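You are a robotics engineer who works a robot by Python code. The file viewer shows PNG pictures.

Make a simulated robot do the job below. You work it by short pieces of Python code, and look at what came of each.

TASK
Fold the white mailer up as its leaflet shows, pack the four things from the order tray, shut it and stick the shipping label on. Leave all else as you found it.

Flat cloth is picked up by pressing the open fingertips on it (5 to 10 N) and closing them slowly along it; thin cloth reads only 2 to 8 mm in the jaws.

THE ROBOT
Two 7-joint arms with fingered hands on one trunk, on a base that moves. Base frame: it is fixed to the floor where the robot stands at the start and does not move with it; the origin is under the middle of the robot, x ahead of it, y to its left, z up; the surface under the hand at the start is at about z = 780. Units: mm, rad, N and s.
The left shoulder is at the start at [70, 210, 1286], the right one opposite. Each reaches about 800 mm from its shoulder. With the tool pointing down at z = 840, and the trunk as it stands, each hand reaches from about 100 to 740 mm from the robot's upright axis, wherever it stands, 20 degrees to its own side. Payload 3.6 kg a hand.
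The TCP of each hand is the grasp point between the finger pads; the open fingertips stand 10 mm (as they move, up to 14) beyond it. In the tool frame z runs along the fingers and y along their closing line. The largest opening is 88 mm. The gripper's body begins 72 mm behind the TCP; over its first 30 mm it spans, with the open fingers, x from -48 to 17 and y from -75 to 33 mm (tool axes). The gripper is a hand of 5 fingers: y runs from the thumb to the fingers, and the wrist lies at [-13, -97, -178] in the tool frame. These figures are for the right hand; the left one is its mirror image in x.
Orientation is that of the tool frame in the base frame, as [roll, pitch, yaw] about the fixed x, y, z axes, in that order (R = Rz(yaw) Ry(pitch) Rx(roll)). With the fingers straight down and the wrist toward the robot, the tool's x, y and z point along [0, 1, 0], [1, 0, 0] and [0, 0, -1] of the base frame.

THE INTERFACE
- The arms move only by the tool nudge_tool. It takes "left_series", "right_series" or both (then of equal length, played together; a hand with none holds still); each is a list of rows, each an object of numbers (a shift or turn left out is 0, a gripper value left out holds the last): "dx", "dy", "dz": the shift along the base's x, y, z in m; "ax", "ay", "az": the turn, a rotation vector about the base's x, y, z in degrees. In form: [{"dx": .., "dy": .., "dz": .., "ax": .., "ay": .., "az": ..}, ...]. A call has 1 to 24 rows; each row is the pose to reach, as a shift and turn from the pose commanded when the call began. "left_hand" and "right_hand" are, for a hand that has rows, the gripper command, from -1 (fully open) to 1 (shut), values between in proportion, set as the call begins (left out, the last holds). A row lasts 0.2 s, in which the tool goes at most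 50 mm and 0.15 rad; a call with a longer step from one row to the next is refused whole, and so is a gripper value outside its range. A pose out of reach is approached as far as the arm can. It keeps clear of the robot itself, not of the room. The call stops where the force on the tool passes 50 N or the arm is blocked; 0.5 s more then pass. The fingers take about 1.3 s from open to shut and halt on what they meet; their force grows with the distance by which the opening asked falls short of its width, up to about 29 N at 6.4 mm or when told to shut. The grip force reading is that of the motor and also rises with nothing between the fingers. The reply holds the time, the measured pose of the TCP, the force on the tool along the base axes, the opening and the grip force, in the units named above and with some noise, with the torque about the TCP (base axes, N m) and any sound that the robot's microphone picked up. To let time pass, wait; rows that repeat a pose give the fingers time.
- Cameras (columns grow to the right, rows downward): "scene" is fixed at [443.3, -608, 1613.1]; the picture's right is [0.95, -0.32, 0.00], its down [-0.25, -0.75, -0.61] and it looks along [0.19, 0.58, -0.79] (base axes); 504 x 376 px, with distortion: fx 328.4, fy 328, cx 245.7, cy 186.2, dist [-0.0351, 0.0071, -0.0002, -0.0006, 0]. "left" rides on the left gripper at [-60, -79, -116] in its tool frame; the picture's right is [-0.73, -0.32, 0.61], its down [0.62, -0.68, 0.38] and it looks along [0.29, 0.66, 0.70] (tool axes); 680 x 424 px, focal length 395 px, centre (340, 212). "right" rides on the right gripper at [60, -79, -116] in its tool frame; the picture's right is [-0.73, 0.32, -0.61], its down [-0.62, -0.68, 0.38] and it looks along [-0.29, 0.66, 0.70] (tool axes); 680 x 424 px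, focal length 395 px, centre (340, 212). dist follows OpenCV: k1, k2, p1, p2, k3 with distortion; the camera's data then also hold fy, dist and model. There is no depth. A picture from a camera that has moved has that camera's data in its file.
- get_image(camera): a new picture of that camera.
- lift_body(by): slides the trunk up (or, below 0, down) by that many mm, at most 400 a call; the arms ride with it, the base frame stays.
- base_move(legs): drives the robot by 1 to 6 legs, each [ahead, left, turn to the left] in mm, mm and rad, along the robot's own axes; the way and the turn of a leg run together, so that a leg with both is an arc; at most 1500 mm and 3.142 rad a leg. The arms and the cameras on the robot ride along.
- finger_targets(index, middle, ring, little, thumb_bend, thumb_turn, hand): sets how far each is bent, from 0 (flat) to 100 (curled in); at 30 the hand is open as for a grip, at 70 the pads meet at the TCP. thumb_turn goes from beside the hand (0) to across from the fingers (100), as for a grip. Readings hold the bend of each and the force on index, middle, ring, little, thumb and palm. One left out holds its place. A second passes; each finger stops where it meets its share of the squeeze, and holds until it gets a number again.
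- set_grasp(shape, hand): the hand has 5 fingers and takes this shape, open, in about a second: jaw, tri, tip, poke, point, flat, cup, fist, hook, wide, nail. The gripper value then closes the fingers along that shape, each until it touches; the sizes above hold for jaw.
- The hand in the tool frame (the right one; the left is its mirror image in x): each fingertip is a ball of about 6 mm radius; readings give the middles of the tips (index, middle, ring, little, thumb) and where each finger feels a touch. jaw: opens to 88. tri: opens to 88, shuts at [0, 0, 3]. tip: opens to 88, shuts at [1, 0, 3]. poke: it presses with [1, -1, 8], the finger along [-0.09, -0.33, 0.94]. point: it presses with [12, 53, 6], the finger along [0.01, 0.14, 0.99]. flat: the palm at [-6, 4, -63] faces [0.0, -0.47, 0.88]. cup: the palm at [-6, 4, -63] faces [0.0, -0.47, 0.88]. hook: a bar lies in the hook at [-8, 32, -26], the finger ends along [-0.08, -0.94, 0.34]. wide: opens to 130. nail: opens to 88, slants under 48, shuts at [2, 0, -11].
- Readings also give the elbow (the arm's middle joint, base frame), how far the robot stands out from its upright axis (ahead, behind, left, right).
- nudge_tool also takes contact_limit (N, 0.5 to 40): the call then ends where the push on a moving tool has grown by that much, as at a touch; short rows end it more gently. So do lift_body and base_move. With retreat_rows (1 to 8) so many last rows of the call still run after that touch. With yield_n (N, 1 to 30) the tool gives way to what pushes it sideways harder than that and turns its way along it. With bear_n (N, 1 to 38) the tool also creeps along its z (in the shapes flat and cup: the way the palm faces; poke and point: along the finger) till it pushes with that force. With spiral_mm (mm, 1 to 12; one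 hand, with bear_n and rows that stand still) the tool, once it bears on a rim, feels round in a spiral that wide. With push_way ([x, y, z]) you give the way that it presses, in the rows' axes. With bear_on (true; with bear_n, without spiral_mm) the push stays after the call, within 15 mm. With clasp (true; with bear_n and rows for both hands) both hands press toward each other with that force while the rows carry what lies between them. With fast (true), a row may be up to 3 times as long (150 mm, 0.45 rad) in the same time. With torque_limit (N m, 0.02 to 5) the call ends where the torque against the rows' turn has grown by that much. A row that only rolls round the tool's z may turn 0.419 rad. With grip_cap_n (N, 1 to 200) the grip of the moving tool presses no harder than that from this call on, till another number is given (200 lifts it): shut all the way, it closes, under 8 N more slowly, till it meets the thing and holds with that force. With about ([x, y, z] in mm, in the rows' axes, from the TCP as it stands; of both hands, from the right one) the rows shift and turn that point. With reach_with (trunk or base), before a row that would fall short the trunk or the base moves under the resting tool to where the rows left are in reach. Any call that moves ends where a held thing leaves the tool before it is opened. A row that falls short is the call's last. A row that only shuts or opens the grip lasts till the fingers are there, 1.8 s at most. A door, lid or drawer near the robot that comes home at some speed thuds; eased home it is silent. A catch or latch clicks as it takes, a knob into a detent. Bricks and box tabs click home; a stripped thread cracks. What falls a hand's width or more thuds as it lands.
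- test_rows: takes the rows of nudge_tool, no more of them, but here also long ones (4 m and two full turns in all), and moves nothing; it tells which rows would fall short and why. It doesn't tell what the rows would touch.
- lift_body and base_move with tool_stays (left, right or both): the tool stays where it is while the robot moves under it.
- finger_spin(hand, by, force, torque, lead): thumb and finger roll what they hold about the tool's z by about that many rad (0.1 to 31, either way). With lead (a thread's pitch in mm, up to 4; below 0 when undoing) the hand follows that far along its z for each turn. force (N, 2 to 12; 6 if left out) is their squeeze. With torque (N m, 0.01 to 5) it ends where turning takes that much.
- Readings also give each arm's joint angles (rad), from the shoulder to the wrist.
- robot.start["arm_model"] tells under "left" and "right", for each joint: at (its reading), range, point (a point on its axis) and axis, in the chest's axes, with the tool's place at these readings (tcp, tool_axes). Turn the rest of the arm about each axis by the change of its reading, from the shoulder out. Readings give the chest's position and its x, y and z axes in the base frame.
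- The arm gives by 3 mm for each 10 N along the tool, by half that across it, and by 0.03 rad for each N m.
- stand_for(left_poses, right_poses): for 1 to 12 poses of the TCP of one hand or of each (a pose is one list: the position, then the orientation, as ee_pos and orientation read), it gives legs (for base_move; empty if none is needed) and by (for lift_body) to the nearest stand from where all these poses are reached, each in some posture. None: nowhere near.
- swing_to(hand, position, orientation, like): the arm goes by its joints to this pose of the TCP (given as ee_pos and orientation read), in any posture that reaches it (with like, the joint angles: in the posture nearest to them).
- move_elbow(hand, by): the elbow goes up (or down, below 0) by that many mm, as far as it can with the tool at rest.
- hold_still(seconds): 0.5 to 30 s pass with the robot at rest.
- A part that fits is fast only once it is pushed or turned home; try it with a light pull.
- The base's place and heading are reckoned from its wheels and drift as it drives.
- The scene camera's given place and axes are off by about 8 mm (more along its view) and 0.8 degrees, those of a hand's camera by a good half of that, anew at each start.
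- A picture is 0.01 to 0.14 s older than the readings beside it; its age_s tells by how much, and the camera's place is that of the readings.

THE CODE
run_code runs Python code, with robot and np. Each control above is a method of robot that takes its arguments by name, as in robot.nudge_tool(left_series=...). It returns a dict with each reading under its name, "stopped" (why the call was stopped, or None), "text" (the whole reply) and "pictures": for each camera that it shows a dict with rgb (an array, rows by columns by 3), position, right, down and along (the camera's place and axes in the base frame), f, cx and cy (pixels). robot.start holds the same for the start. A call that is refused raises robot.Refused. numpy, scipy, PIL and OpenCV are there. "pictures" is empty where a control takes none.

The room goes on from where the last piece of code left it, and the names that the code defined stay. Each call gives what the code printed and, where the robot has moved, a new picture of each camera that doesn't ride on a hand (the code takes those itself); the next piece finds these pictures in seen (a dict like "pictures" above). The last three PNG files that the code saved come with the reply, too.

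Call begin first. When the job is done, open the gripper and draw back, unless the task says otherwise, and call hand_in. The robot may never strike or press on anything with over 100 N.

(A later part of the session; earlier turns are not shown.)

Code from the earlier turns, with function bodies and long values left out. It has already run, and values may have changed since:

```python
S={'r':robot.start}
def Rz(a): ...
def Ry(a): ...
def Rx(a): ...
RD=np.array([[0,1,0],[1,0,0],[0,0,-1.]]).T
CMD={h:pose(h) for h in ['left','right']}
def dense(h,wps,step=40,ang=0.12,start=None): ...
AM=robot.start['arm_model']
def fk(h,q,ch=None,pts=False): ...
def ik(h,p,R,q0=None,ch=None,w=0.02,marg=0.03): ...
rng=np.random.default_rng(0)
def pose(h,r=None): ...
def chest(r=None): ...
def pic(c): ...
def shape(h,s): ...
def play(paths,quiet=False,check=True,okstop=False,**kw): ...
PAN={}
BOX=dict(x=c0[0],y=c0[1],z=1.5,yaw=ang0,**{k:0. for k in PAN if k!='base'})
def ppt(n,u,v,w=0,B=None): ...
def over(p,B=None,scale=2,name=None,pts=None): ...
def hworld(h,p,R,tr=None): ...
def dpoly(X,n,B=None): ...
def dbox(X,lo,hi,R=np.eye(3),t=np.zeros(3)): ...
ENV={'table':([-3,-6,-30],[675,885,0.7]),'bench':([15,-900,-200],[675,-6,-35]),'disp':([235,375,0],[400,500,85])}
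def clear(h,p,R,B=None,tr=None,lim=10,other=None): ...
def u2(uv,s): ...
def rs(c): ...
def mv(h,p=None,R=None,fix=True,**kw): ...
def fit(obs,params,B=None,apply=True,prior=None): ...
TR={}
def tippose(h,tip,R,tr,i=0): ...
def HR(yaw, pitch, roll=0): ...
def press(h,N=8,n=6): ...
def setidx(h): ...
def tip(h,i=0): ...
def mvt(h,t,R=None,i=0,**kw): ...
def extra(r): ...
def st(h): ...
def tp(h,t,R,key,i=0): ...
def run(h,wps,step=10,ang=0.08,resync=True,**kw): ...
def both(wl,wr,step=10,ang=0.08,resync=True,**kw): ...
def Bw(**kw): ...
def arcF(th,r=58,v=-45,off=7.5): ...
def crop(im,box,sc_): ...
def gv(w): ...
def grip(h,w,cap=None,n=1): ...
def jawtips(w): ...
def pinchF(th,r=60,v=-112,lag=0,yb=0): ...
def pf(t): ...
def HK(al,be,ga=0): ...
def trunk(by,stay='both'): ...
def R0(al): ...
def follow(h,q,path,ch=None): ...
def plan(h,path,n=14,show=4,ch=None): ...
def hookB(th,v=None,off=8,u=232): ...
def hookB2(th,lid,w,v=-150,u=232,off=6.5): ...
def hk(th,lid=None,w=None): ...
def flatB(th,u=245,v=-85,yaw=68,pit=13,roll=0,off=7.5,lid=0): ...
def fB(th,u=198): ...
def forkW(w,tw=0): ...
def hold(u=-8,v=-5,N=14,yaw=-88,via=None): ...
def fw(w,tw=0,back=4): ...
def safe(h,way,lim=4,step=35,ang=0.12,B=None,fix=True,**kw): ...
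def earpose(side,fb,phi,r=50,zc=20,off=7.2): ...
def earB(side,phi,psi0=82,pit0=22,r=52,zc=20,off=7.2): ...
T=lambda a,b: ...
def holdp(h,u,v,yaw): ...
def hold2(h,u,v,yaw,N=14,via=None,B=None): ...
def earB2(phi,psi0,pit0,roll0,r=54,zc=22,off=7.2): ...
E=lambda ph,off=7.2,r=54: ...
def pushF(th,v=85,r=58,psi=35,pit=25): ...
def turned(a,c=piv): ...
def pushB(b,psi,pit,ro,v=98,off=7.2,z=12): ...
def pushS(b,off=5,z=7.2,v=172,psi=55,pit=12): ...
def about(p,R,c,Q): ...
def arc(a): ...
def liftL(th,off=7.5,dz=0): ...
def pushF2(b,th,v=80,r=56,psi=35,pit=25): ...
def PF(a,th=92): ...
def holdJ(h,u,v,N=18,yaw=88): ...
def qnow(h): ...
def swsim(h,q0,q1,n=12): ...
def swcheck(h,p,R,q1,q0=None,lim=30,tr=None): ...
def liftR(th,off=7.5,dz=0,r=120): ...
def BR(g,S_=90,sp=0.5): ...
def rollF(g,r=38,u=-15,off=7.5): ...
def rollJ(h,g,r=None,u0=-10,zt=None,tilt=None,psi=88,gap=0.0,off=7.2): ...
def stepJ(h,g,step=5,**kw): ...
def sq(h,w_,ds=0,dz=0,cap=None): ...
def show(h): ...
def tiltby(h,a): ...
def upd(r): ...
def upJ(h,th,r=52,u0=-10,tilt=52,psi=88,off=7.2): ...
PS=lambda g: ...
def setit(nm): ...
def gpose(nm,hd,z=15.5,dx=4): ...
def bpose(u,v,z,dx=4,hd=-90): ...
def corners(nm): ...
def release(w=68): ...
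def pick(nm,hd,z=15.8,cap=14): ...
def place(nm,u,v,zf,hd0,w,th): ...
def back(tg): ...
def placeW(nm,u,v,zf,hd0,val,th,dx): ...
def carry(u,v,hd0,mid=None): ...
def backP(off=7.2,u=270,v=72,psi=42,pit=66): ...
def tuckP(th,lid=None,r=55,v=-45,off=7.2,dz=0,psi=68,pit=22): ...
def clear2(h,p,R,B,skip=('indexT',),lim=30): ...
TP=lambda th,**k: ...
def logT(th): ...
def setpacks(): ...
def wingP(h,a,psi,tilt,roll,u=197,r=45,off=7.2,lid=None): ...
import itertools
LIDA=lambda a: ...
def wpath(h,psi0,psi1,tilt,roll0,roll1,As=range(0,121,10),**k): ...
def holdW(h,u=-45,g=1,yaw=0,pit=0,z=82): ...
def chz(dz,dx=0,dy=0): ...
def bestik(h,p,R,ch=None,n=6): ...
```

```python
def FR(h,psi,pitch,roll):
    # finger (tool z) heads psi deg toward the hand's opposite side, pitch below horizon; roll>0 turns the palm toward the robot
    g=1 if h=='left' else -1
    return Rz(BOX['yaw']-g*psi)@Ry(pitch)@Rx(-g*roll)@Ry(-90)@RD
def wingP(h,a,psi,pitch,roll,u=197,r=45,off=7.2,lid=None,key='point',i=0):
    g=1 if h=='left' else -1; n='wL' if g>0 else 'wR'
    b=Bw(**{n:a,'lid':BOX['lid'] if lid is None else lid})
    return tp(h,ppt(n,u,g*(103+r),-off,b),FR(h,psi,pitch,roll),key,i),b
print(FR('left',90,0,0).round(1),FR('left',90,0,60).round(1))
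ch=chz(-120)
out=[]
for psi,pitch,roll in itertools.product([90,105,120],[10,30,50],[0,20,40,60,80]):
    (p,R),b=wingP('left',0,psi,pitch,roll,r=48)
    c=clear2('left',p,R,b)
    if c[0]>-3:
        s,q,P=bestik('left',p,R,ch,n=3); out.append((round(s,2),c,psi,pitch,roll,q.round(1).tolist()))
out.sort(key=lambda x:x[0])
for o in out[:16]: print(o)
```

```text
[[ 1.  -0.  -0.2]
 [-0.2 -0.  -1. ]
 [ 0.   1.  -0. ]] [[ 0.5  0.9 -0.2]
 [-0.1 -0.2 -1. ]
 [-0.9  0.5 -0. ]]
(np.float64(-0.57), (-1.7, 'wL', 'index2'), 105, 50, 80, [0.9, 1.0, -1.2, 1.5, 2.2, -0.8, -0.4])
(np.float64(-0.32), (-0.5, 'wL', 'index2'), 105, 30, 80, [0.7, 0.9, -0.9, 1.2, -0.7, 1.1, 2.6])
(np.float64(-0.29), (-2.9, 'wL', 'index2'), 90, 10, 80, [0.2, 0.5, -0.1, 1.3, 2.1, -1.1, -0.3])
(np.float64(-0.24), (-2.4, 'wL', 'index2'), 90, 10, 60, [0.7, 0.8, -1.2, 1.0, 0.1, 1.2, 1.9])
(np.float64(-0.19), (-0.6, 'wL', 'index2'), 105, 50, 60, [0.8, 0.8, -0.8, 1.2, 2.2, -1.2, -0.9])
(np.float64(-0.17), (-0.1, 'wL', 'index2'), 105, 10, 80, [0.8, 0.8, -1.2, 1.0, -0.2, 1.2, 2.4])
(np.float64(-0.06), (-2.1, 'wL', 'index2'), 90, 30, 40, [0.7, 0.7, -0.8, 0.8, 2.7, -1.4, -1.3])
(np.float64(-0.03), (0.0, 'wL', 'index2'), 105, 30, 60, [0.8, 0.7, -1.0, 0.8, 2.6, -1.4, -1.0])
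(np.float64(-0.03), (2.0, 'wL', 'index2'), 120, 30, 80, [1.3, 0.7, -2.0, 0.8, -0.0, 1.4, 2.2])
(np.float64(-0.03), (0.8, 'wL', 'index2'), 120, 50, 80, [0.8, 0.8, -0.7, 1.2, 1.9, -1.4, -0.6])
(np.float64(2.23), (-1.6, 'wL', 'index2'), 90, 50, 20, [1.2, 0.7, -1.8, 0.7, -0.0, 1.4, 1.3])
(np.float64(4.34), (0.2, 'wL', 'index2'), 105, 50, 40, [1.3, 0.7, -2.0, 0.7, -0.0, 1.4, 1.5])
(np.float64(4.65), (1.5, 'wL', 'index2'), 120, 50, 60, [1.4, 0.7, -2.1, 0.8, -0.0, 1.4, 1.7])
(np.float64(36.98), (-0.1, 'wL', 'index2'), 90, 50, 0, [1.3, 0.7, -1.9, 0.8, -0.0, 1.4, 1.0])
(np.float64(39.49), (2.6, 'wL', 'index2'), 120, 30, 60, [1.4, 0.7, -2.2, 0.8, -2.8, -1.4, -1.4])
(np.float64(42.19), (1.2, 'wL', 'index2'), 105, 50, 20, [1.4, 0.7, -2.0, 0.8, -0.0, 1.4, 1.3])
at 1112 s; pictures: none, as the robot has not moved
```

```python
def wpath(h,o0,o1,As=range(0,121,10),**k):
    return [wingP(h,a,*[np.interp(a,[0,115],[x,y]) for x,y in zip(o0,o1)],lid=LIDA(a),**k) for a in As]
hp=holdW('right',u=-50,yaw=50,pit=10)
print(clear('right',*hp,tr=TR['shut'],lim=12))
for o0,o1 in [((108,50,80),(80,35,60)),((108,50,80),(70,40,50)),((110,45,80),(85,30,70)),((110,55,75),(85,40,40))]:
    W=wpath('left',o0,o1,r=47)
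    print(o0,o1,[clear2('left',*w,b)[0] for w,b in W],[clear2('left',*w,b)[1:] for w,b in W][::4])
    print('   H1',[{k:v for k,v in clear('right',*hp,B=b,tr=TR['shut'],lim=20,other=hworld('left',*w,TR['point'])).items() if k in('other','wL','tuck','lid')} for w,b in W[6::2]])
    o=plan('left',[w for w,b in W],n=8,show=2,ch=ch)
plan('right',[(hp[0]+[0,0,100],hp[1]),hp],n=6,show=2,ch=ch);
```

```text
{'eFL': ('thumbT', 2.9), 'SL': ('middleT', 0.9), 'PL': ('thumbT', -1.9), 'IL': ('thumbT', -1.9)}
(108, 50, 80) (80, 35, 60) [-0.8, 1.1, 2.5, 3.4, 4.8, 5.7, 6.6, 7.4, 8.2, 8.8, 9.3, 9.6, 9.7] [('wL', 'index2'), ('wL', 'index2'), ('wL', 'index2'), ('wL', 'index2')]
   H1 [{'other': ('middle1/thumb2', 29.6)}, {'other': ('middle1/thumb2', 12.0)}, {'wL': ('little1', 19.8), 'other': ('middle1/thumb2', -3.1)}, {'other': ('middle1/thumb2', -13.4)}]
0.66 [1.4, 1.0, -1.9, 1.4, -0.4, 0.7, 2.3] [0.8, 1.2, -1.4, 1.9, 0.3, 0.3, 1.6] [-59. 581. 361.]
0.63 [1.5, 1.0, -2.0, 1.4, -0.3, 0.7, 2.3] [0.8, 1.2, -1.4, 1.9, 0.3, 0.3, 1.5] [-58. 580. 363.]
(108, 50, 80) (70, 40, 50) [-0.8, 0.9, 2.4, 3.3, 4.4, 5.2, 6.0, 6.8, 7.5, 8.2, 8.8, 9.2, 9.5] [('wL', 'index2'), ('wL', 'index2'), ('wL', 'index2'), ('wL', 'index2')]
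   H1 [{'other': ('middle1/thumb2', 27.1)}, {'other': ('middle1/thumb2', 8.8)}, {'wL': ('little1', 19.8), 'other': ('middle1/thumb2', -6.8)}, {'other': ('index1/thumb1', -11.7)}]
0.5 [1.2, 1.0, -1.5, 1.4, -0.7, 0.8, 2.5] [0.4, 1.1, -0.9, 1.9, -0.2, 0.2, 1.7] [-73. 584. 325.]
0.43 [1.0, 1.0, -1.3, 1.4, -0.8, 0.9, 2.6] [0.3, 1.1, -0.9, 1.9, -0.4, 0.2, 1.9] [-80. 582. 307.]
(110, 45, 80) (85, 30, 70) [-0.3, 1.6, 3.1, 4.4, 5.4, 6.4, 7.3, 8.0, 8.7, 9.2, 9.6, 9.9, 9.8] [('wL', 'index2'), ('wL', 'index2'), ('wL', 'index2'), ('wL', 'index2')]
   H1 [{'other': ('middle1/thumb2', 31.2)}, {'other': ('middle1/thumb2', 13.5)}, {'wL': ('little1', 19.8), 'other': ('middle1/thumb2', -1.7)}, {'other': ('middle1/thumb2', -13.0)}]
0.57 [1.3, 1.0, -1.7, 1.3, -0.4, 0.9, 2.4] [0.7, 1.2, -1.3, 1.8, 0.1, 0.3, 1.9] [-58. 575. 334.]
0.55 [1.2, 1.0, -1.6, 1.3, -0.5, 0.9, 2.4] [0.6, 1.2, -1.2, 1.8, -0.0, 0.3, 2.0] [-63. 575. 322.]
(110, 55, 75) (85, 40, 40) [-0.6, 1.3, 2.9, 4.2, 5.2, 6.1, 7.0, 7.8, 8.4, 9.0, 9.3, 9.5, 9.3] [('wL', 'index2'), ('wL', 'index2'), ('wL', 'index2'), ('wL', 'index2')]
   H1 [{}, {'other': ('middle1/thumb2', 22.7)}, {'wL': ('little1', 19.8), 'other': ('middle1/thumb2', 9.9)}, {'other': ('ring1/thumb2', 3.6)}]
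0.5 [1.1, 1.0, -1.3, 1.4, -0.8, 0.9, 2.5] [0.6, 1.0, -1.1, 1.6, -0.4, 0.7, 1.8] [-70. 577. 311.]
0.44 [0.9, 1.0, -1.1, 1.4, -1.0, 1.0, 2.5] [0.5, 1.0, -0.8, 1.6, -0.6, 0.8, 1.9] [-76. 572. 288.]
0.28 [1.5, 0.1, -1.6, 2.0, 0.7, -1.2, 1.3] [1.3, 0.1, -1.8, 1.9, 0.4, -1.1, 1.4] [ 59. -96. 362.]
0.2 [1.2, 0.1, -1.4, 2.0, 0.6, -1.4, 1.1] [1.1, 0.1, -1.6, 1.9, 0.4, -1.2, 1.1] [ 46. -94. 299.]
at 1112 s; pictures: none, as the robot has not moved
```

```python
for o1 in [(85,45,15),(90,40,0)]:
    W=wpath('left',(110,55,75),o1,r=47)
    print(o1,[clear2('left',*w,b)[0] for w,b in W],[clear2('left',*w,b)[1:] for w,b in W][::4])
    o=plan('left',[w for w,b in W],n=6,show=1,ch=ch)
    for yaw,pit in [(50,10),(50,25),(30,25),(70,20)]:
        hp=holdW('right',u=-55,yaw=yaw,pit=pit)
        print('   H1',yaw,pit,[{k:v for k,v in clear('right',*hp,B=b,tr=TR['shut'],lim=20,other=hworld('left',*w,TR['point'])).items() if k in('other','wL','tuck','lid')} for w,b in W[8::2]], round(bestik('right',*hp,ch,n=4)[0],2))
```

```text
(85, 45, 15) [-0.6, 1.3, 3.0, 4.3, 5.4, 6.4, 7.2, 8.0, 8.5, 8.9, 9.1, 9.1, 8.7] [('wL', 'index2'), ('wL', 'index2'), ('wL', 'index2'), ('wL', 'index2')]
0.23 [0.9, 1.0, -1.1, 1.4, 2.2, -1.0, -0.6] [0.6, 0.8, -0.8, 1.3, 2.5, -1.2, -1.5] [-76. 572. 287.]
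   H1 50 10 [{}, {'other': ('middle1/thumb2', 28.9)}, {'other': ('ring1/thumb2', 26.5)}] -0.15
   H1 50 25 [{}, {}, {}] -0.28
   H1 30 25 [{}, {}, {}] -0.15
   H1 70 20 [{}, {'other': ('ring1/thumb2', 32.1)}, {'other': ('little2/thumb2', 30.6)}] -0.62
(90, 40, 0) [-0.6, 1.5, 3.3, 4.8, 5.9, 7.0, 8.0, 8.7, 9.2, 9.4, 9.4, 5.0, 0.7] [('wL', 'index2'), ('wL', 'index2'), ('wL', 'index2'), ('label', 'wrist')]
-1 [0.8, 0.9, -0.8, 1.4, 2.0, -1.1, -0.5] [1.0, 0.8, -1.3, 1.0, 2.8, -1.4, -1.8] [-83. 561. 256.]
   H1 50 10 [{}, {}, {}] -0.3
   H1 50 25 [{}, {}, {}] -0.32
   H1 30 25 [{}, {}, {}] -0.22
   H1 70 20 [{}, {}, {}] -0.36
at 1112 s; pictures: none, as the robot has not moved
```

```python
def armclear(h,q,B=None,ch=None,rad=48):
    P=fk(h,q,ch,True)[2]; X=P[3]+(P[5]-P[3])*np.linspace(0,1,14)[:,None]; out={}
    for n in list(PAN)+list(ENV):
        d=((dpoly(X,n,B) if n in PAN else dbox(X,*ENV[n]))-rad).min()
        if d<30: out[n]=round(float(d))
    return out
O0,O1=(110,55,75),(85,42,28)
W=wpath('left',O0,O1,r=47); oL=plan('left',[w for w,b in W],n=8,show=2,ch=ch)
def holdW(h,u=-48,yaw=85,pit=12,z=82,yw=3):
    g=1 if h=='right' else -1
    R=Rz(BOX['yaw']+g*yaw)@Ry(-pit)@RD; p=ppt('base',u,g*110.5); p[2]=z+5.5
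    return p-R@np.array([-7*g,yw,3.]),R
hp=holdW('right'); print(hp[0].round(),clear('right',*hp,tr=TR['shut'],lim=12))
print([{k:v for k,v in clear('right',*hp,B=b,tr=TR['shut'],lim=20,other=hworld('left',*w,TR['point'])).items() if k in('other','wL','tuck','lid')} for w,b in W[8::2]])
oR=plan('right',[(hp[0]+[0,0,100],hp[1]),hp],n=6,show=2,ch=ch); print(armclear('right',follow('right',oR[0][1],[hp],ch)[1][0],ch=ch))
p,R=pose('left')
safe('left',[(p+[-25,40,0],R),(p+[-35,130,20],R)],lim=2,fix=False)
p,R=pose('right'); safe('right',[(p+[-90,-30,20],R)],fix=False)
trunk(-120); print(qnow('left').round(1),qnow('right').round(1))
```

```text
0.52 [1.4, 1.0, -1.8, 1.4, -0.5, 0.8, 2.3] [0.9, 1.0, -1.5, 1.4, -0.1, 0.9, 1.4] [-56. 577. 350.]
0.38 [0.9, 1.0, -1.0, 1.4, 2.1, -1.0, -0.6] [0.5, 0.8, -0.7, 1.4, 2.5, -1.0, -1.3] [-78. 570. 279.]
[ 98. 280.  90.] {'eFL': ('middleT', 4.1), 'SL': ('middleT', -0.3), 'PL': ('thumbT', -0.4), 'IL': ('thumbT', -0.4)}
[{'tuck': ('wrist', 2.6), 'wL': ('palm', 17.2), 'other': ('ring1/thumb2', 26.5)}, {'tuck': ('wrist', 9.6), 'other': ('little1/thumb2', 16.2)}, {'tuck': ('wrist', 14.7), 'other': ('little2/thumb2', 10.2)}]
0.66 [1.3, 0.3, -1.4, 1.9, 1.1, -0.9, 0.4] [1.1, 0.3, -1.5, 1.8, 0.9, -0.7, 0.3] [  45. -140.  312.]
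0.65 [1.5, 0.3, -1.6, 1.9, 1.1, -0.7, 0.5] [1.3, 0.3, -1.7, 1.8, 0.9, -0.6, 0.5] [  54. -142.  363.]
{'tuck': 20}
left: pos [162.1 378.  146. ] err [ 0.2  0.5 -2.1] 0.1deg F [ 0.6  0.6 -0.1] w 80.9 ff [0.1, 0.0, 0.0, 0.0, 0.0, 0.0] elb [-217.  483.  243.]
right: pos [ 34.1 153.6 301.1] err [-0.8 -0.6 -1.8] 0.2deg F [-0.4  0.7 -1. ] w 0.0 ff [0.0, 0.0, 0.0, 0.0, 0.0, 0.0] elb [  39. -204.  521.]
 None [-312.3  125.1  392.9]
left: pos [160.7 378.3 148.5] err [0. 0. 0.] 0.0deg F [-0.1 -0.1 -0.1] w 80.9 ff [0.0, 0.0, 0.1, 0.0, 0.0, 0.1] elb [-245.  525.  152.]
right: pos [ 34.  153.9 301.2] err [0. 0. 0.] 0.0deg F [ 0.4 -0.2  0. ] w 0.0 ff [0.0, 0.0, 0.0, 0.1, 0.1, 0.1] elb [  24. -207.  477.]
[-0.1  0.7  0.1  1.7  2.5 -0.9 -1.7] [ 1.9  0.5 -1.5  2.3  1.4 -1.3  1.1]
at 1117 s; pictures: scene
```

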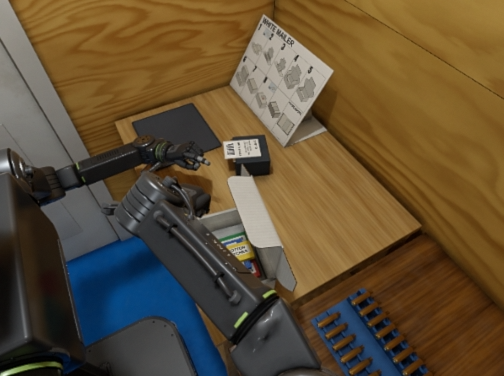

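```python
hp=holdW('right',yaw=65,pit=14,yw=2.5)
print([{k:v for k,v in clear('right',*hp,B=b,tr=TR['shut'],lim=25,other=hworld('left',*w,TR['point'])).items() if k in('other','wL','tuck','lid')} for w,b in W[1::2]])
shape('right','jaw'); grip('right',0,cap=8)
up=(hp[0]+[-10,0,70],hp[1])
print(follow('right',qnow('right'),dense('right',[up,hp],30,0.2,start=pose('right')))[0])
safe('right',[up],lim=8)
print(qnow('right').round(1))
pr=pic('right'); over(pr,None,2,'r.png',pts=[ppt('base',-48,110.5,80)])
pl=pic('left'); over(pl,None,2,'l.png')
```

```text
[{}, {}, {}, {'other': ('middle1/thumb2', 36.6)}, {'wL': ('little1', 18.8), 'other': ('ring1/thumb2', 23.7)}, {'other': ('ring1/thumb2', 15.5)}]
   grip right 0.0 8.2 [0.1, 0.1, 0.0, 0.0, 0.1, 0.0] F [0.  0.2 0.5] 
0.19610478501677875
right: pos [ 88.3 283.6 159.9] err [0. 0. 0.] 0.0deg F [ 1.2  0.5 -0.2] w 0.0 ff [0.0, 0.0, 0.1, 0.0, 0.0, 0.0] elb [  59. -123.  359.]
[ 1.5  0.2 -1.8  2.   0.6 -0.9  1.2]
at 1125 s; pictures: scene, r.png, l.png
```

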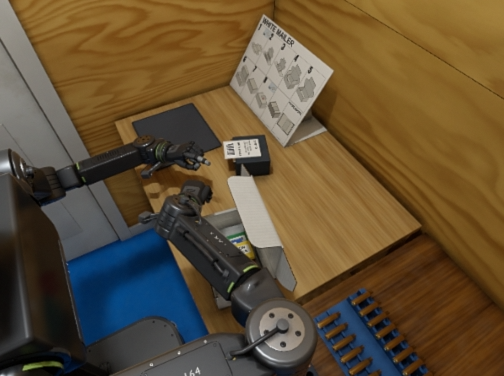

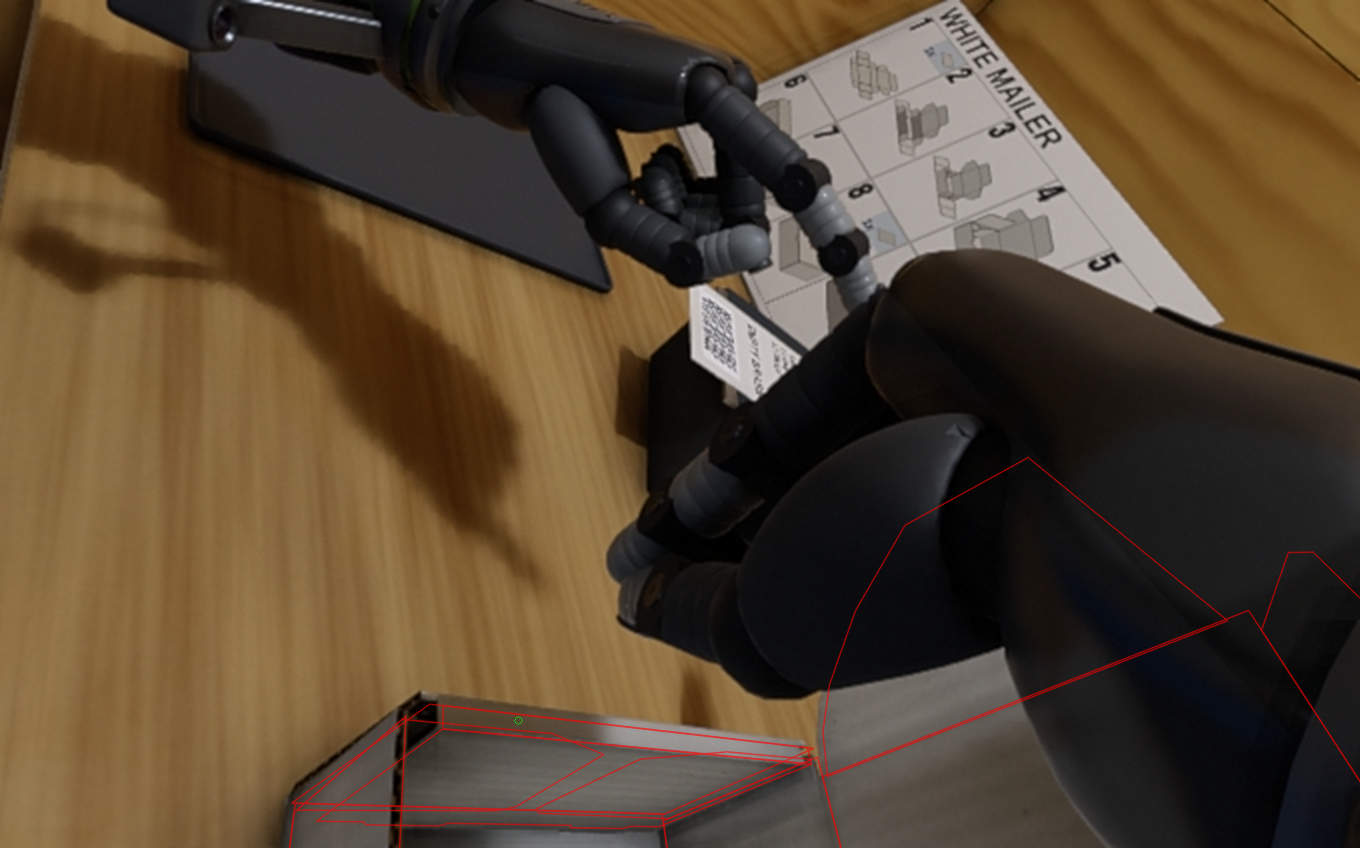

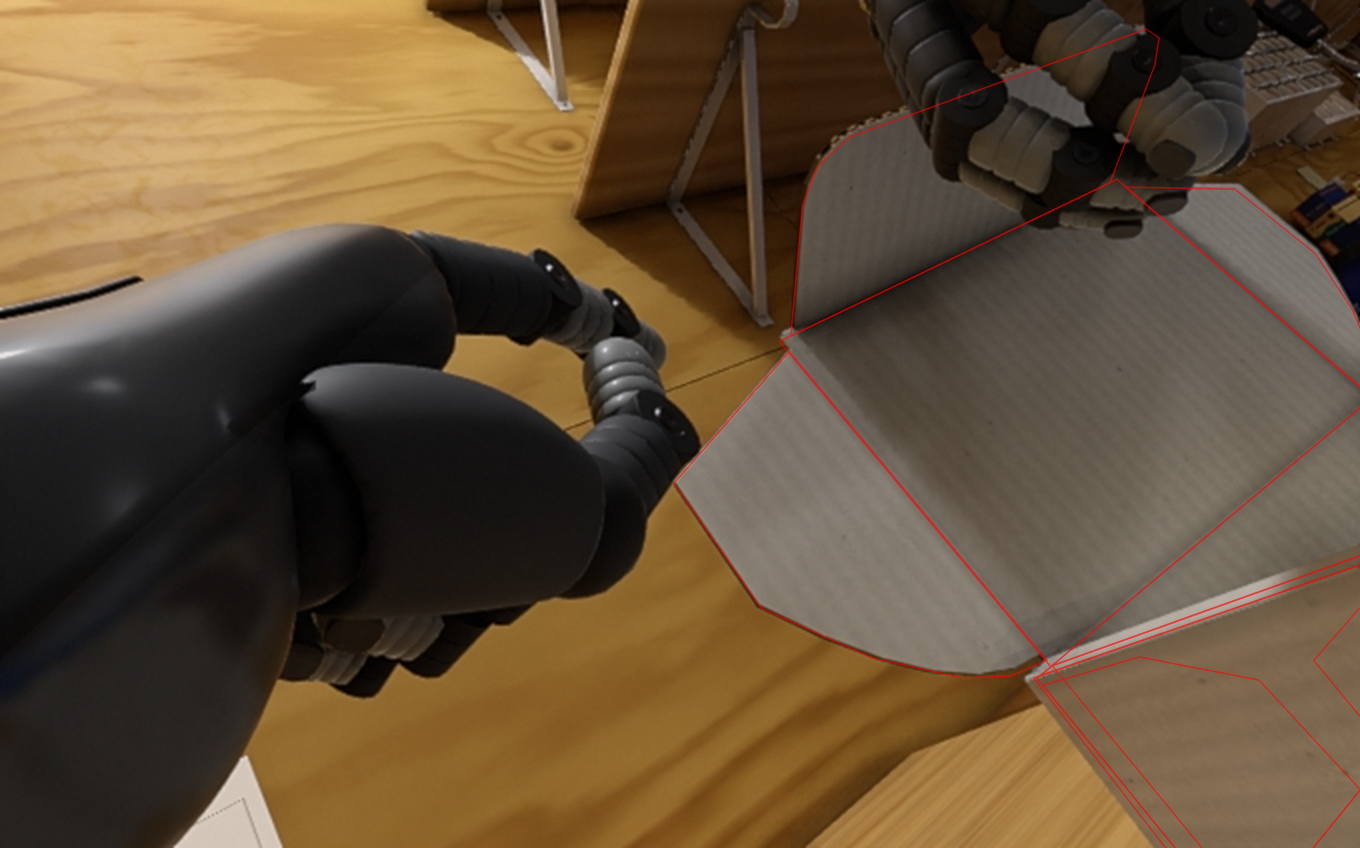

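```python
d=Rz(BOX['yaw'])@[0,1.2,0]
mv('right',hp[0]+d+[0,0,8],hp[1])
r=mv('right',hp[0]+d+[0,0,-6],hp[1],step=2,contact_limit=10,okstop=True,fix=False)
show('right'); st('right')
pr=pic('right'); over(pr,None,2,'r.png',pts=[ppt('base',-48,110.5,80)])
pl=pic('left'); over(pl,None,2,'l.png')
```

```text
right: pos [ 98.  284.8  97.2] err [-0.1  0.9 -0.6] 0.2deg F [ 0.1  0.3 -0.7] w 0.0 ff [0.0, 0.0, 0.1, 0.0, 0.1, 0.0] elb [  52. -117.  318.]
  >> stopped in row 7 (right hand): the force on the tool changed by as much as was asked; the commanded pose now lies on the row's line, as far along as the tool got
STOPPED: stopped in row 7 (right hand): the force on the tool changed by as much as was asked; the commanded pose now lies on the row's line, as far along as the tool got
right: pos [ 98.9 285.5  91.4] err [0. 0. 0.] 0.0deg F [0.9 0.8 0.1] w 0.0 ff [0.0, 0.0, 0.0, 0.0, 0.1, 0.0] elb [  50. -116.  314.]
0.0 8.1 ff [0.0, 0.0, 0.0, 0.0, 0.1, 0.0] F [0.7 0.9 0.1] idx [-59. 118.  86.] mid [-46. 113.  87.] th [-55. 110.  87.] stopped in row 7 (right hand): the force on the tool changed by as much as was asked; the commanded pose now lies on the row's line, as far along as the tool got
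   tips [ 96.5 290.9  88.2] ff [0.0, 0.0, 0.0, 0.0, 0.1, 0.0] touch None mean
at 1129 s; pictures: scene, r.png, l.png
```

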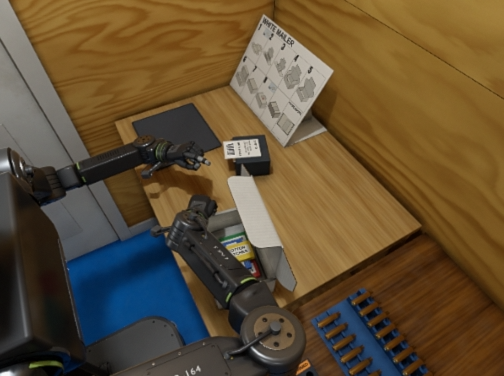

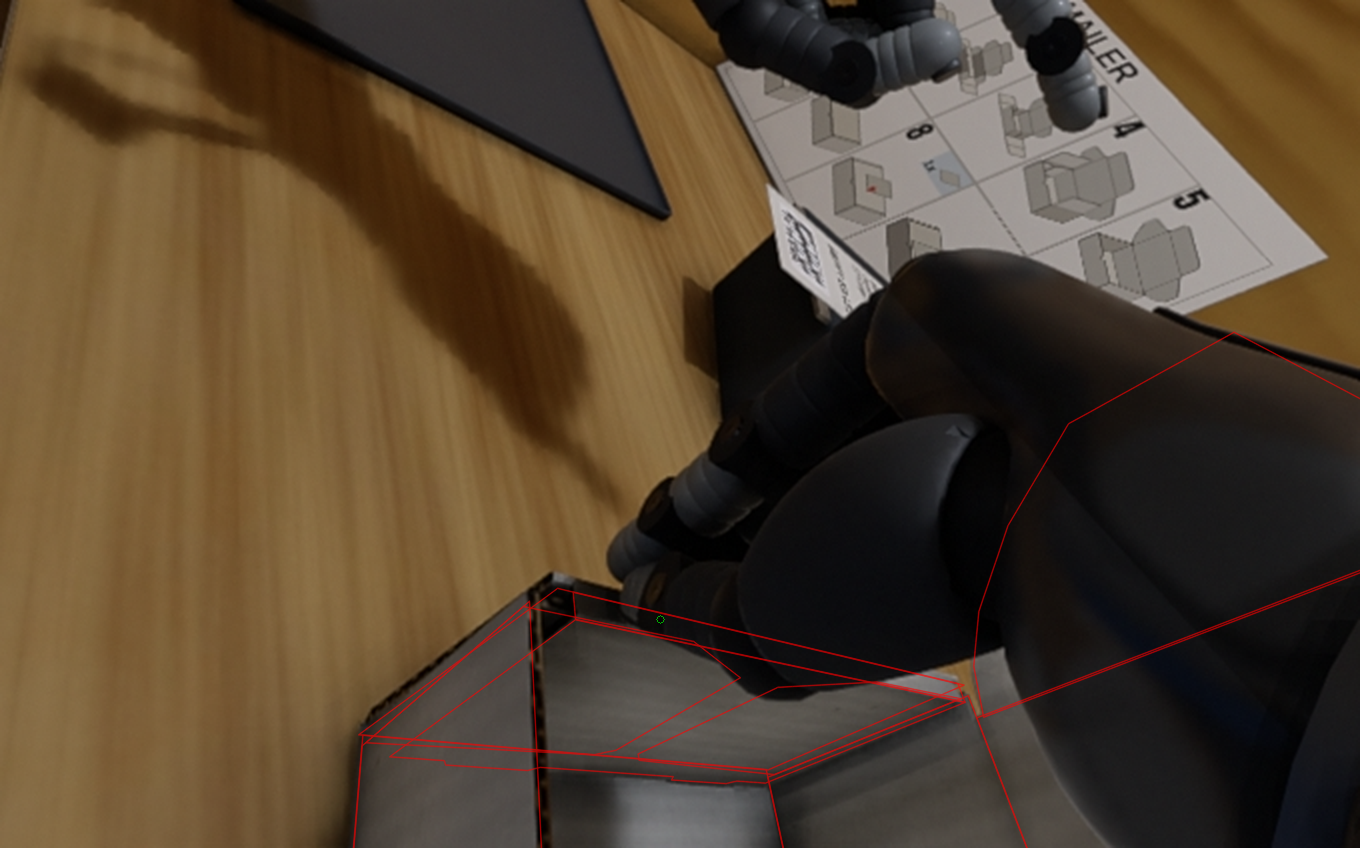

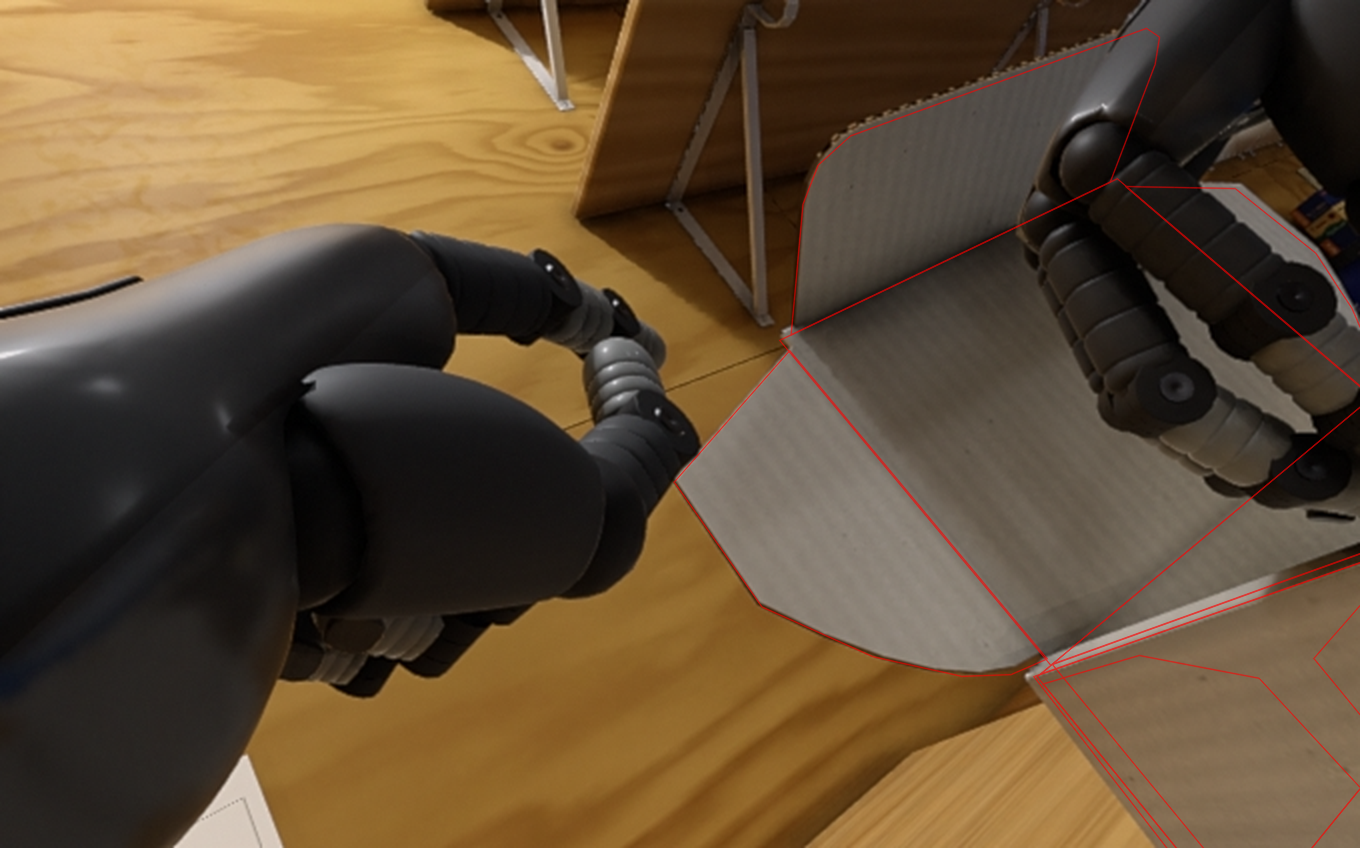

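```python
p,R=pose('right'); CMD['right']=(p,R)
play({'right':dense('right',[(p-[0,0,4.5],R)],1.5)},check=False); show('right')
W=wpath('left',O0,O1,r=47)
(p0,R0),b0=W[0]
nb=Rz(BOX['yaw'])@[1,0,0]; nl=Rz(BOX['yaw'])@[0,1,0]
way=[(p0+nl*70+nb*-10+[0,0,45],R0),(p0+nl*50+nb*14+[0,0,25],R0),(p0+nb*12,R0)]
print(follow('left',qnow('left'),dense('left',way,30,0.2,start=pose('left'))+[w for w,b in W]))
```

```text
0.0 7.9 ff [0.0, 0.0, 0.0, 0.0, 17.4, 0.1] F [-0.3 -0.6 10.4] idx [-60. 117.  86.] mid [-47. 111.  87.] th [-56. 110.  87.] 
(np.float64(0.06972145686426612), [array([-0.1,  0.8,  0. ,  1.7,  2.5, -0.9, -1.5]), array([ 0. ,  0.9, -0.1,  1.7,  2.4, -0.8, -1.3]), array([ 0.2,  1. , -0.3,  1.6,  2.3, -0.9, -1.1]), array([ 0.4,  1. , -0.4,  1.5,  2.2, -1. , -0.9]), array([ 0.6,  1. , -0.5,  1.4,  2.1, -1.2, -0.7]), array([ 0.8,  0.9, -0.6,  1.2,  2. , -1.3, -0.6]), array([ 0.8,  0.9, -0.7,  1.2,  2. , -1.3, -0.6]), array([ 0.8,  0.8, -0.7,  1.2,  2. , -1.3, -0.6]), array([ 0.8,  0.8, -0.7,  1.2,  1.9, -1.3, -0.5]), array([ 0.7,  0.8, -0.7,  1.3,  1.9, -1.2, -0.5]), array([ 0.7,  0.9, -0.7,  1.4,  1.9, -1.2, -0.5]), array([ 0.7,  0.9, -0.7,  1.4,  2. , -1.2, -0.6]), array([ 0.6,  0.9, -0.6,  1.4,  2. , -1.2, -0.6]), array([ 0.6,  0.9, -0.6,  1.4,  2.1, -1.1, -0.7]), array([ 0.5,  0.9, -0.6,  1.4,  2.1, -1.1, -0.8]), array([ 0.5,  0.9, -0.5,  1.4,  2.1, -1.1, -0.8]), array([ 0.4,  0.9, -0.5,  1.4,  2.2, -1.1, -0.9]), array([ 0.4,  0.8, -0.5,  1.4,  2.2, -1.1, -0.9]), array([ 0.4,  0.8, -0.5,  1.4,  2.2, -1.1, -1. ]), array([ 0.4,  0.8, -0.5,  1.4,  2.2, -1.1, -1.1]), array([ 0.4,  0.8, -0.5,  1.4,  2.2, -1.1, -1.1]), array([ 0.4,  0.7, -0.4,  1.4,  2.2, -1.1, -1.2]), array([ 0.4,  0.7, -0.5,  1.4,  2.2, -1.1, -1.2])])
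at 1129 s; pictures: scene
```

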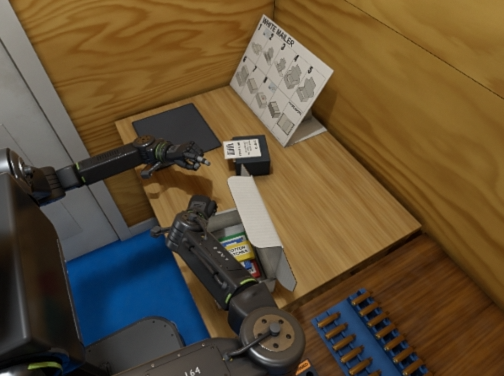

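```python
safe('left',way,lim=3)
show('right'); print(qnow('left').round(1))
pl=pic('left'); over(pl,None,2,'l.png')
```

```text
PATH hits [(18, {'wL': ('thumbT', -2.8)})]
Traceback (most recent call last):
  File "code218", line 1, in <module>
    safe('left',way,lim=3)
    ~~~~^^^^^^^^^^^^^^^^^^
  File "code89", line 6, in safe
    if bad: print('PATH hits',bad[:6]); raise Stop('path')
                                        ^^^^^^^^^^^^^^^^^^
Stop: path
at 1129 s; pictures: none, as the robot has not moved
```

```python
for dn in (0,4,8): print(dn,clear('left',p0+nb*dn,R0,lim=20), clear2('left',p0+nb*dn,R0,BOX,skip=('indexT','index2','index1')))
print([clear2('left',*w,b,skip=('indexT','index2','index1')) for w,b in W[:6]])
way=[(p0+nl*70+nb*-10+[0,0,45],R0),(p0+nl*45+nb*5+[0,0,15],R0),(p0+nb*4,R0)]
safe('left',way,lim=1,step=20)
show('right'); print(qnow('left').round(1))
pl=pic('left'); over(pl,None,2,'l.png')
```

```text
0 {'wL': ('indexT', -0.5)} (6.1, 'wL', 'thumbT')
4 {'wL': ('thumbT', 2.5)} (2.5, 'wL', 'thumbT')
8 {'wL': ('thumbT', -0.8)} (-0.8, 'wL', 'thumbT')
[(6.7, 'wL', 'thumbT'), (3.5, 'wL', 'thumbT'), (3.5, 'wL', 'thumbT'), (6.1, 'wL', 'thumbT'), (10.0, 'wL', 'thumbT'), (14.3, 'wL', 'thumbT')]
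left: pos [217.  337.8 113.3] err [1.2 0.8 0.3] 0.1deg F [1.  0.4 0. ] w 80.9 ff [0.0, 0.0, 0.1, 0.1, 0.0, 0.0] elb [-78. 558. 256.]
0.0 7.9 ff [0.1, 0.0, 0.0, 0.1, 17.4, 0.0] F [-1.  -1.9 10.6] idx [-59. 118.  87.] mid [-47. 111.  87.] th [-56. 110.  87.] 
[ 0.8  0.9 -0.8  1.4  2.  -1.1 -0.5]
at 1134 s; pictures: scene, l.png
```

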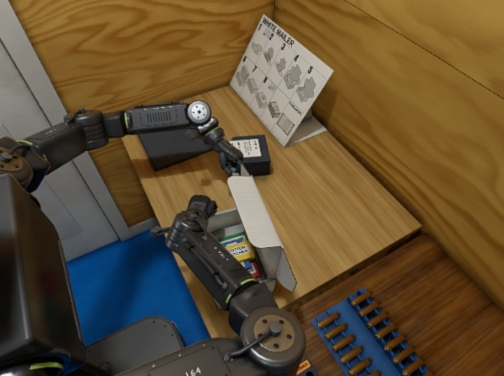

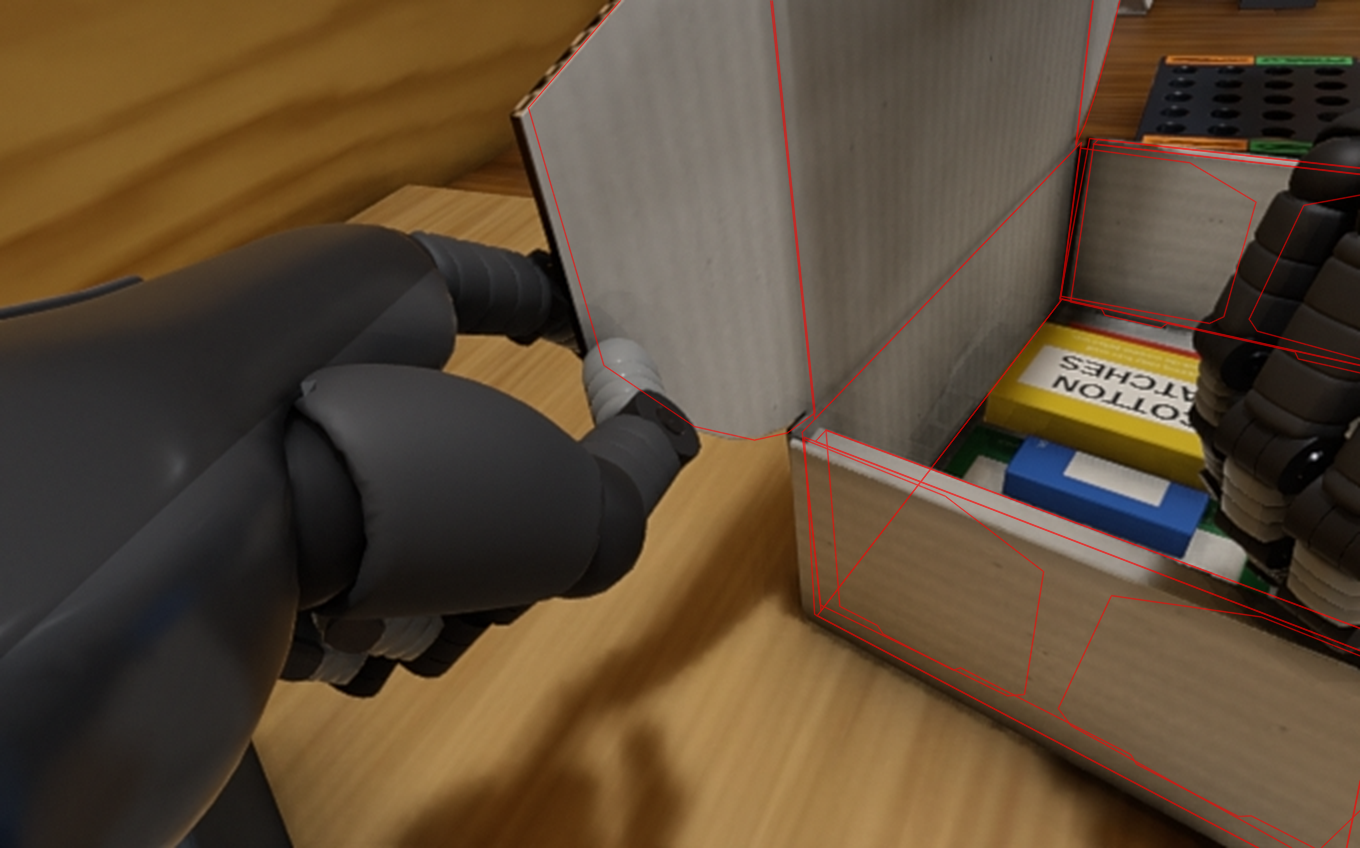

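```python
def WP(h,a,**k): return wpath(h,O0,O1,As=[a],**{**dict(r=47),**k})[0]
CMD['left']=pose('left')
for a in [0,5,10,16,22,28,34,40]:
    play({'left':dense('left',[WP('left',a)[0]],5)}); logT(a)
    if max(S['r']['left_finger forces'][:5])>12: break
pl=pic('left'); over(pl,WP('left',a)[1],2,'l.png')
pr=pic('right'); over(pr,WP('left',a)[1],2,'r.png')
```

```text
0 R [0.1, 0.1, 0.0, 0.0, 17.4] [-1.   0.1 10.3] L [0.5, 0.0, 0.0, 0.0, 0.0] [0.8 0.7 0.8]
5 R [0.0, 0.1, 0.1, 0.1, 17.4] [-1.  -0.2 11.5] L [0.9, 0.1, 0.1, 0.0, 0.0] [ 0.5 -0.9 -0.6]
10 R [0.0, 0.0, 0.0, 0.0, 17.6] [-1.9 -2.  10.1] L [2.0, 0.0, 0.0, 0.0, 0.1] [ 1.6  0.4 -1.2]
16 R [0.0, 0.0, 0.0, 0.1, 17.5] [-2.1 -0.9 10.5] L [2.2, 0.0, 0.0, 0.0, 0.0] [ 2.1 -0.5  0.4]
22 R [0.0, 0.1, 0.1, 0.0, 17.4] [-1.3 -1.5 10.5] L [2.1, 0.1, 0.1, 0.0, 0.3] [1.9 1.7 1.2]
28 R [0.0, 0.1, 0.0, 0.0, 17.6] [-1.4 -1.5 10.1] L [2.8, 0.0, 0.1, 0.0, 0.5] [1.5 1.5 0.5]
34 R [0.1, 0.0, 0.0, 0.0, 17.8] [-2.1 -1.1 10.3] L [3.6, 0.0, 0.0, 0.0, 0.8] [2.9 2.1 0.5]
40 R [0.0, 0.0, 0.1, 0.1, 17.7] [-1.8 -1.9 10.1] L [4.3, 0.1, 0.0, 0.1, 1.0] [ 2.7  0.8 -0.6]
at 1142 s; pictures: scene, l.png, r.png
```

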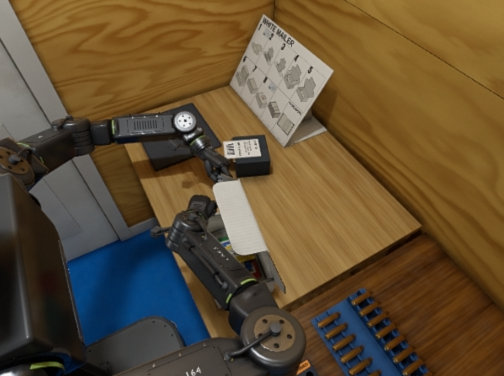

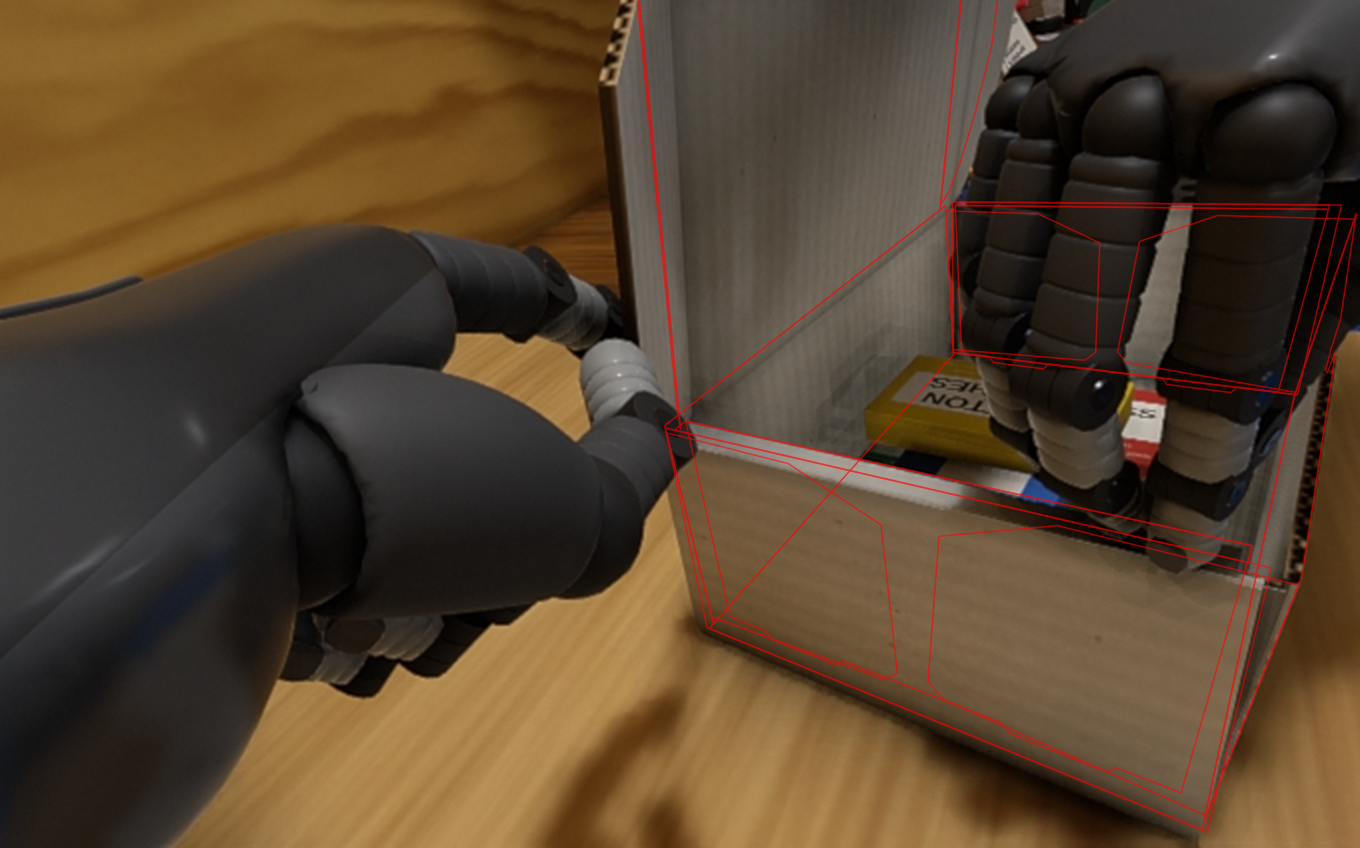

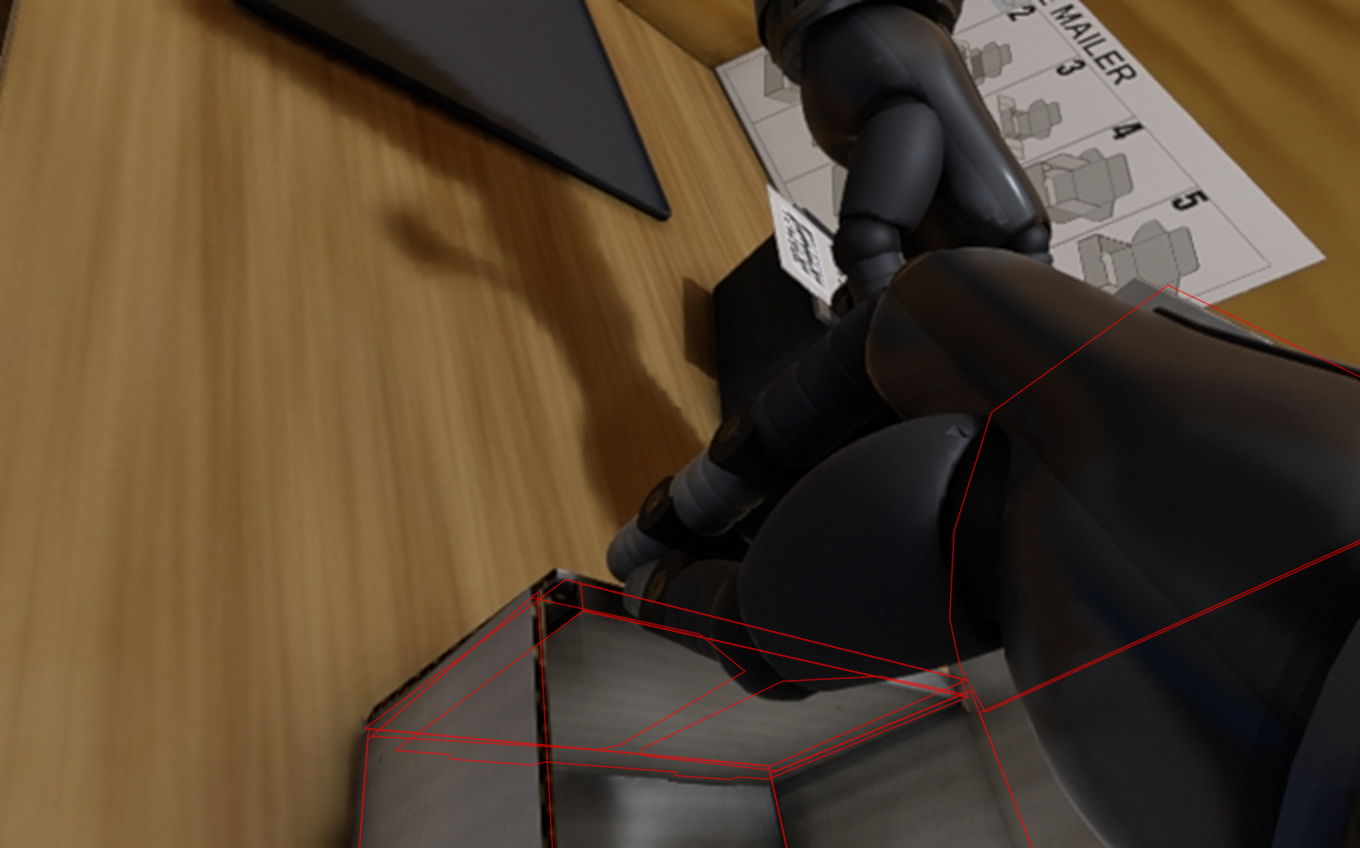

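```python
for a in [46,52,58,65,72,80,90]:
    play({'left':dense('left',[WP('left',a)[0]],5)}); logT(a)
    if max(S['r']['left_finger forces'][:5])>10: break
pl=pic('left'); over(pl,WP('left',a)[1],2,'l.png')
```

```text
46 R [0.0, 0.0, 0.1, 0.0, 17.5] [-1.7 -0.1 10.5] L [3.0, 0.0, 0.0, 0.0, 0.1] [2.7 0.6 0.4]
52 R [0.0, 0.0, 0.1, 0.0, 17.5] [-1.3 -1.5 10.8] L [3.0, 0.0, 0.0, 0.0, 0.1] [1.6 2.  0.2]
58 R [0.0, 0.1, 0.0, 0.0, 17.5] [-0.9 -1.3  9.9] L [2.9, 0.1, 0.0, 0.1, 0.0] [2.6 2.5 0.4]
65 R [0.0, 0.0, 0.0, 0.0, 17.8] [-1.1 -0.9 11.2] L [2.8, 0.0, 0.0, 0.1, 0.1] [ 1.4  2.5 -0.9]
72 R [0.0, 0.0, 0.0, 0.0, 17.5] [-0.9 -1.1  9.3] L [2.6, 0.0, 0.0, 0.0, 0.0] [2.  1.9 1.1]
80 R [0.0, 0.1, 0.0, 0.0, 17.5] [-1.5 -0.9 10.5] L [2.5, 0.0, 0.0, 0.1, 0.1] [ 1.1  2.4 -0.2]
90 R [0.1, 0.1, 0.0, 0.0, 17.5] [-1.2 -0.6  9.7] L [2.0, 0.0, 0.0, 0.0, 0.1] [ 0.5  2.5 -0.4]
at 1148 s; pictures: scene, l.png
```

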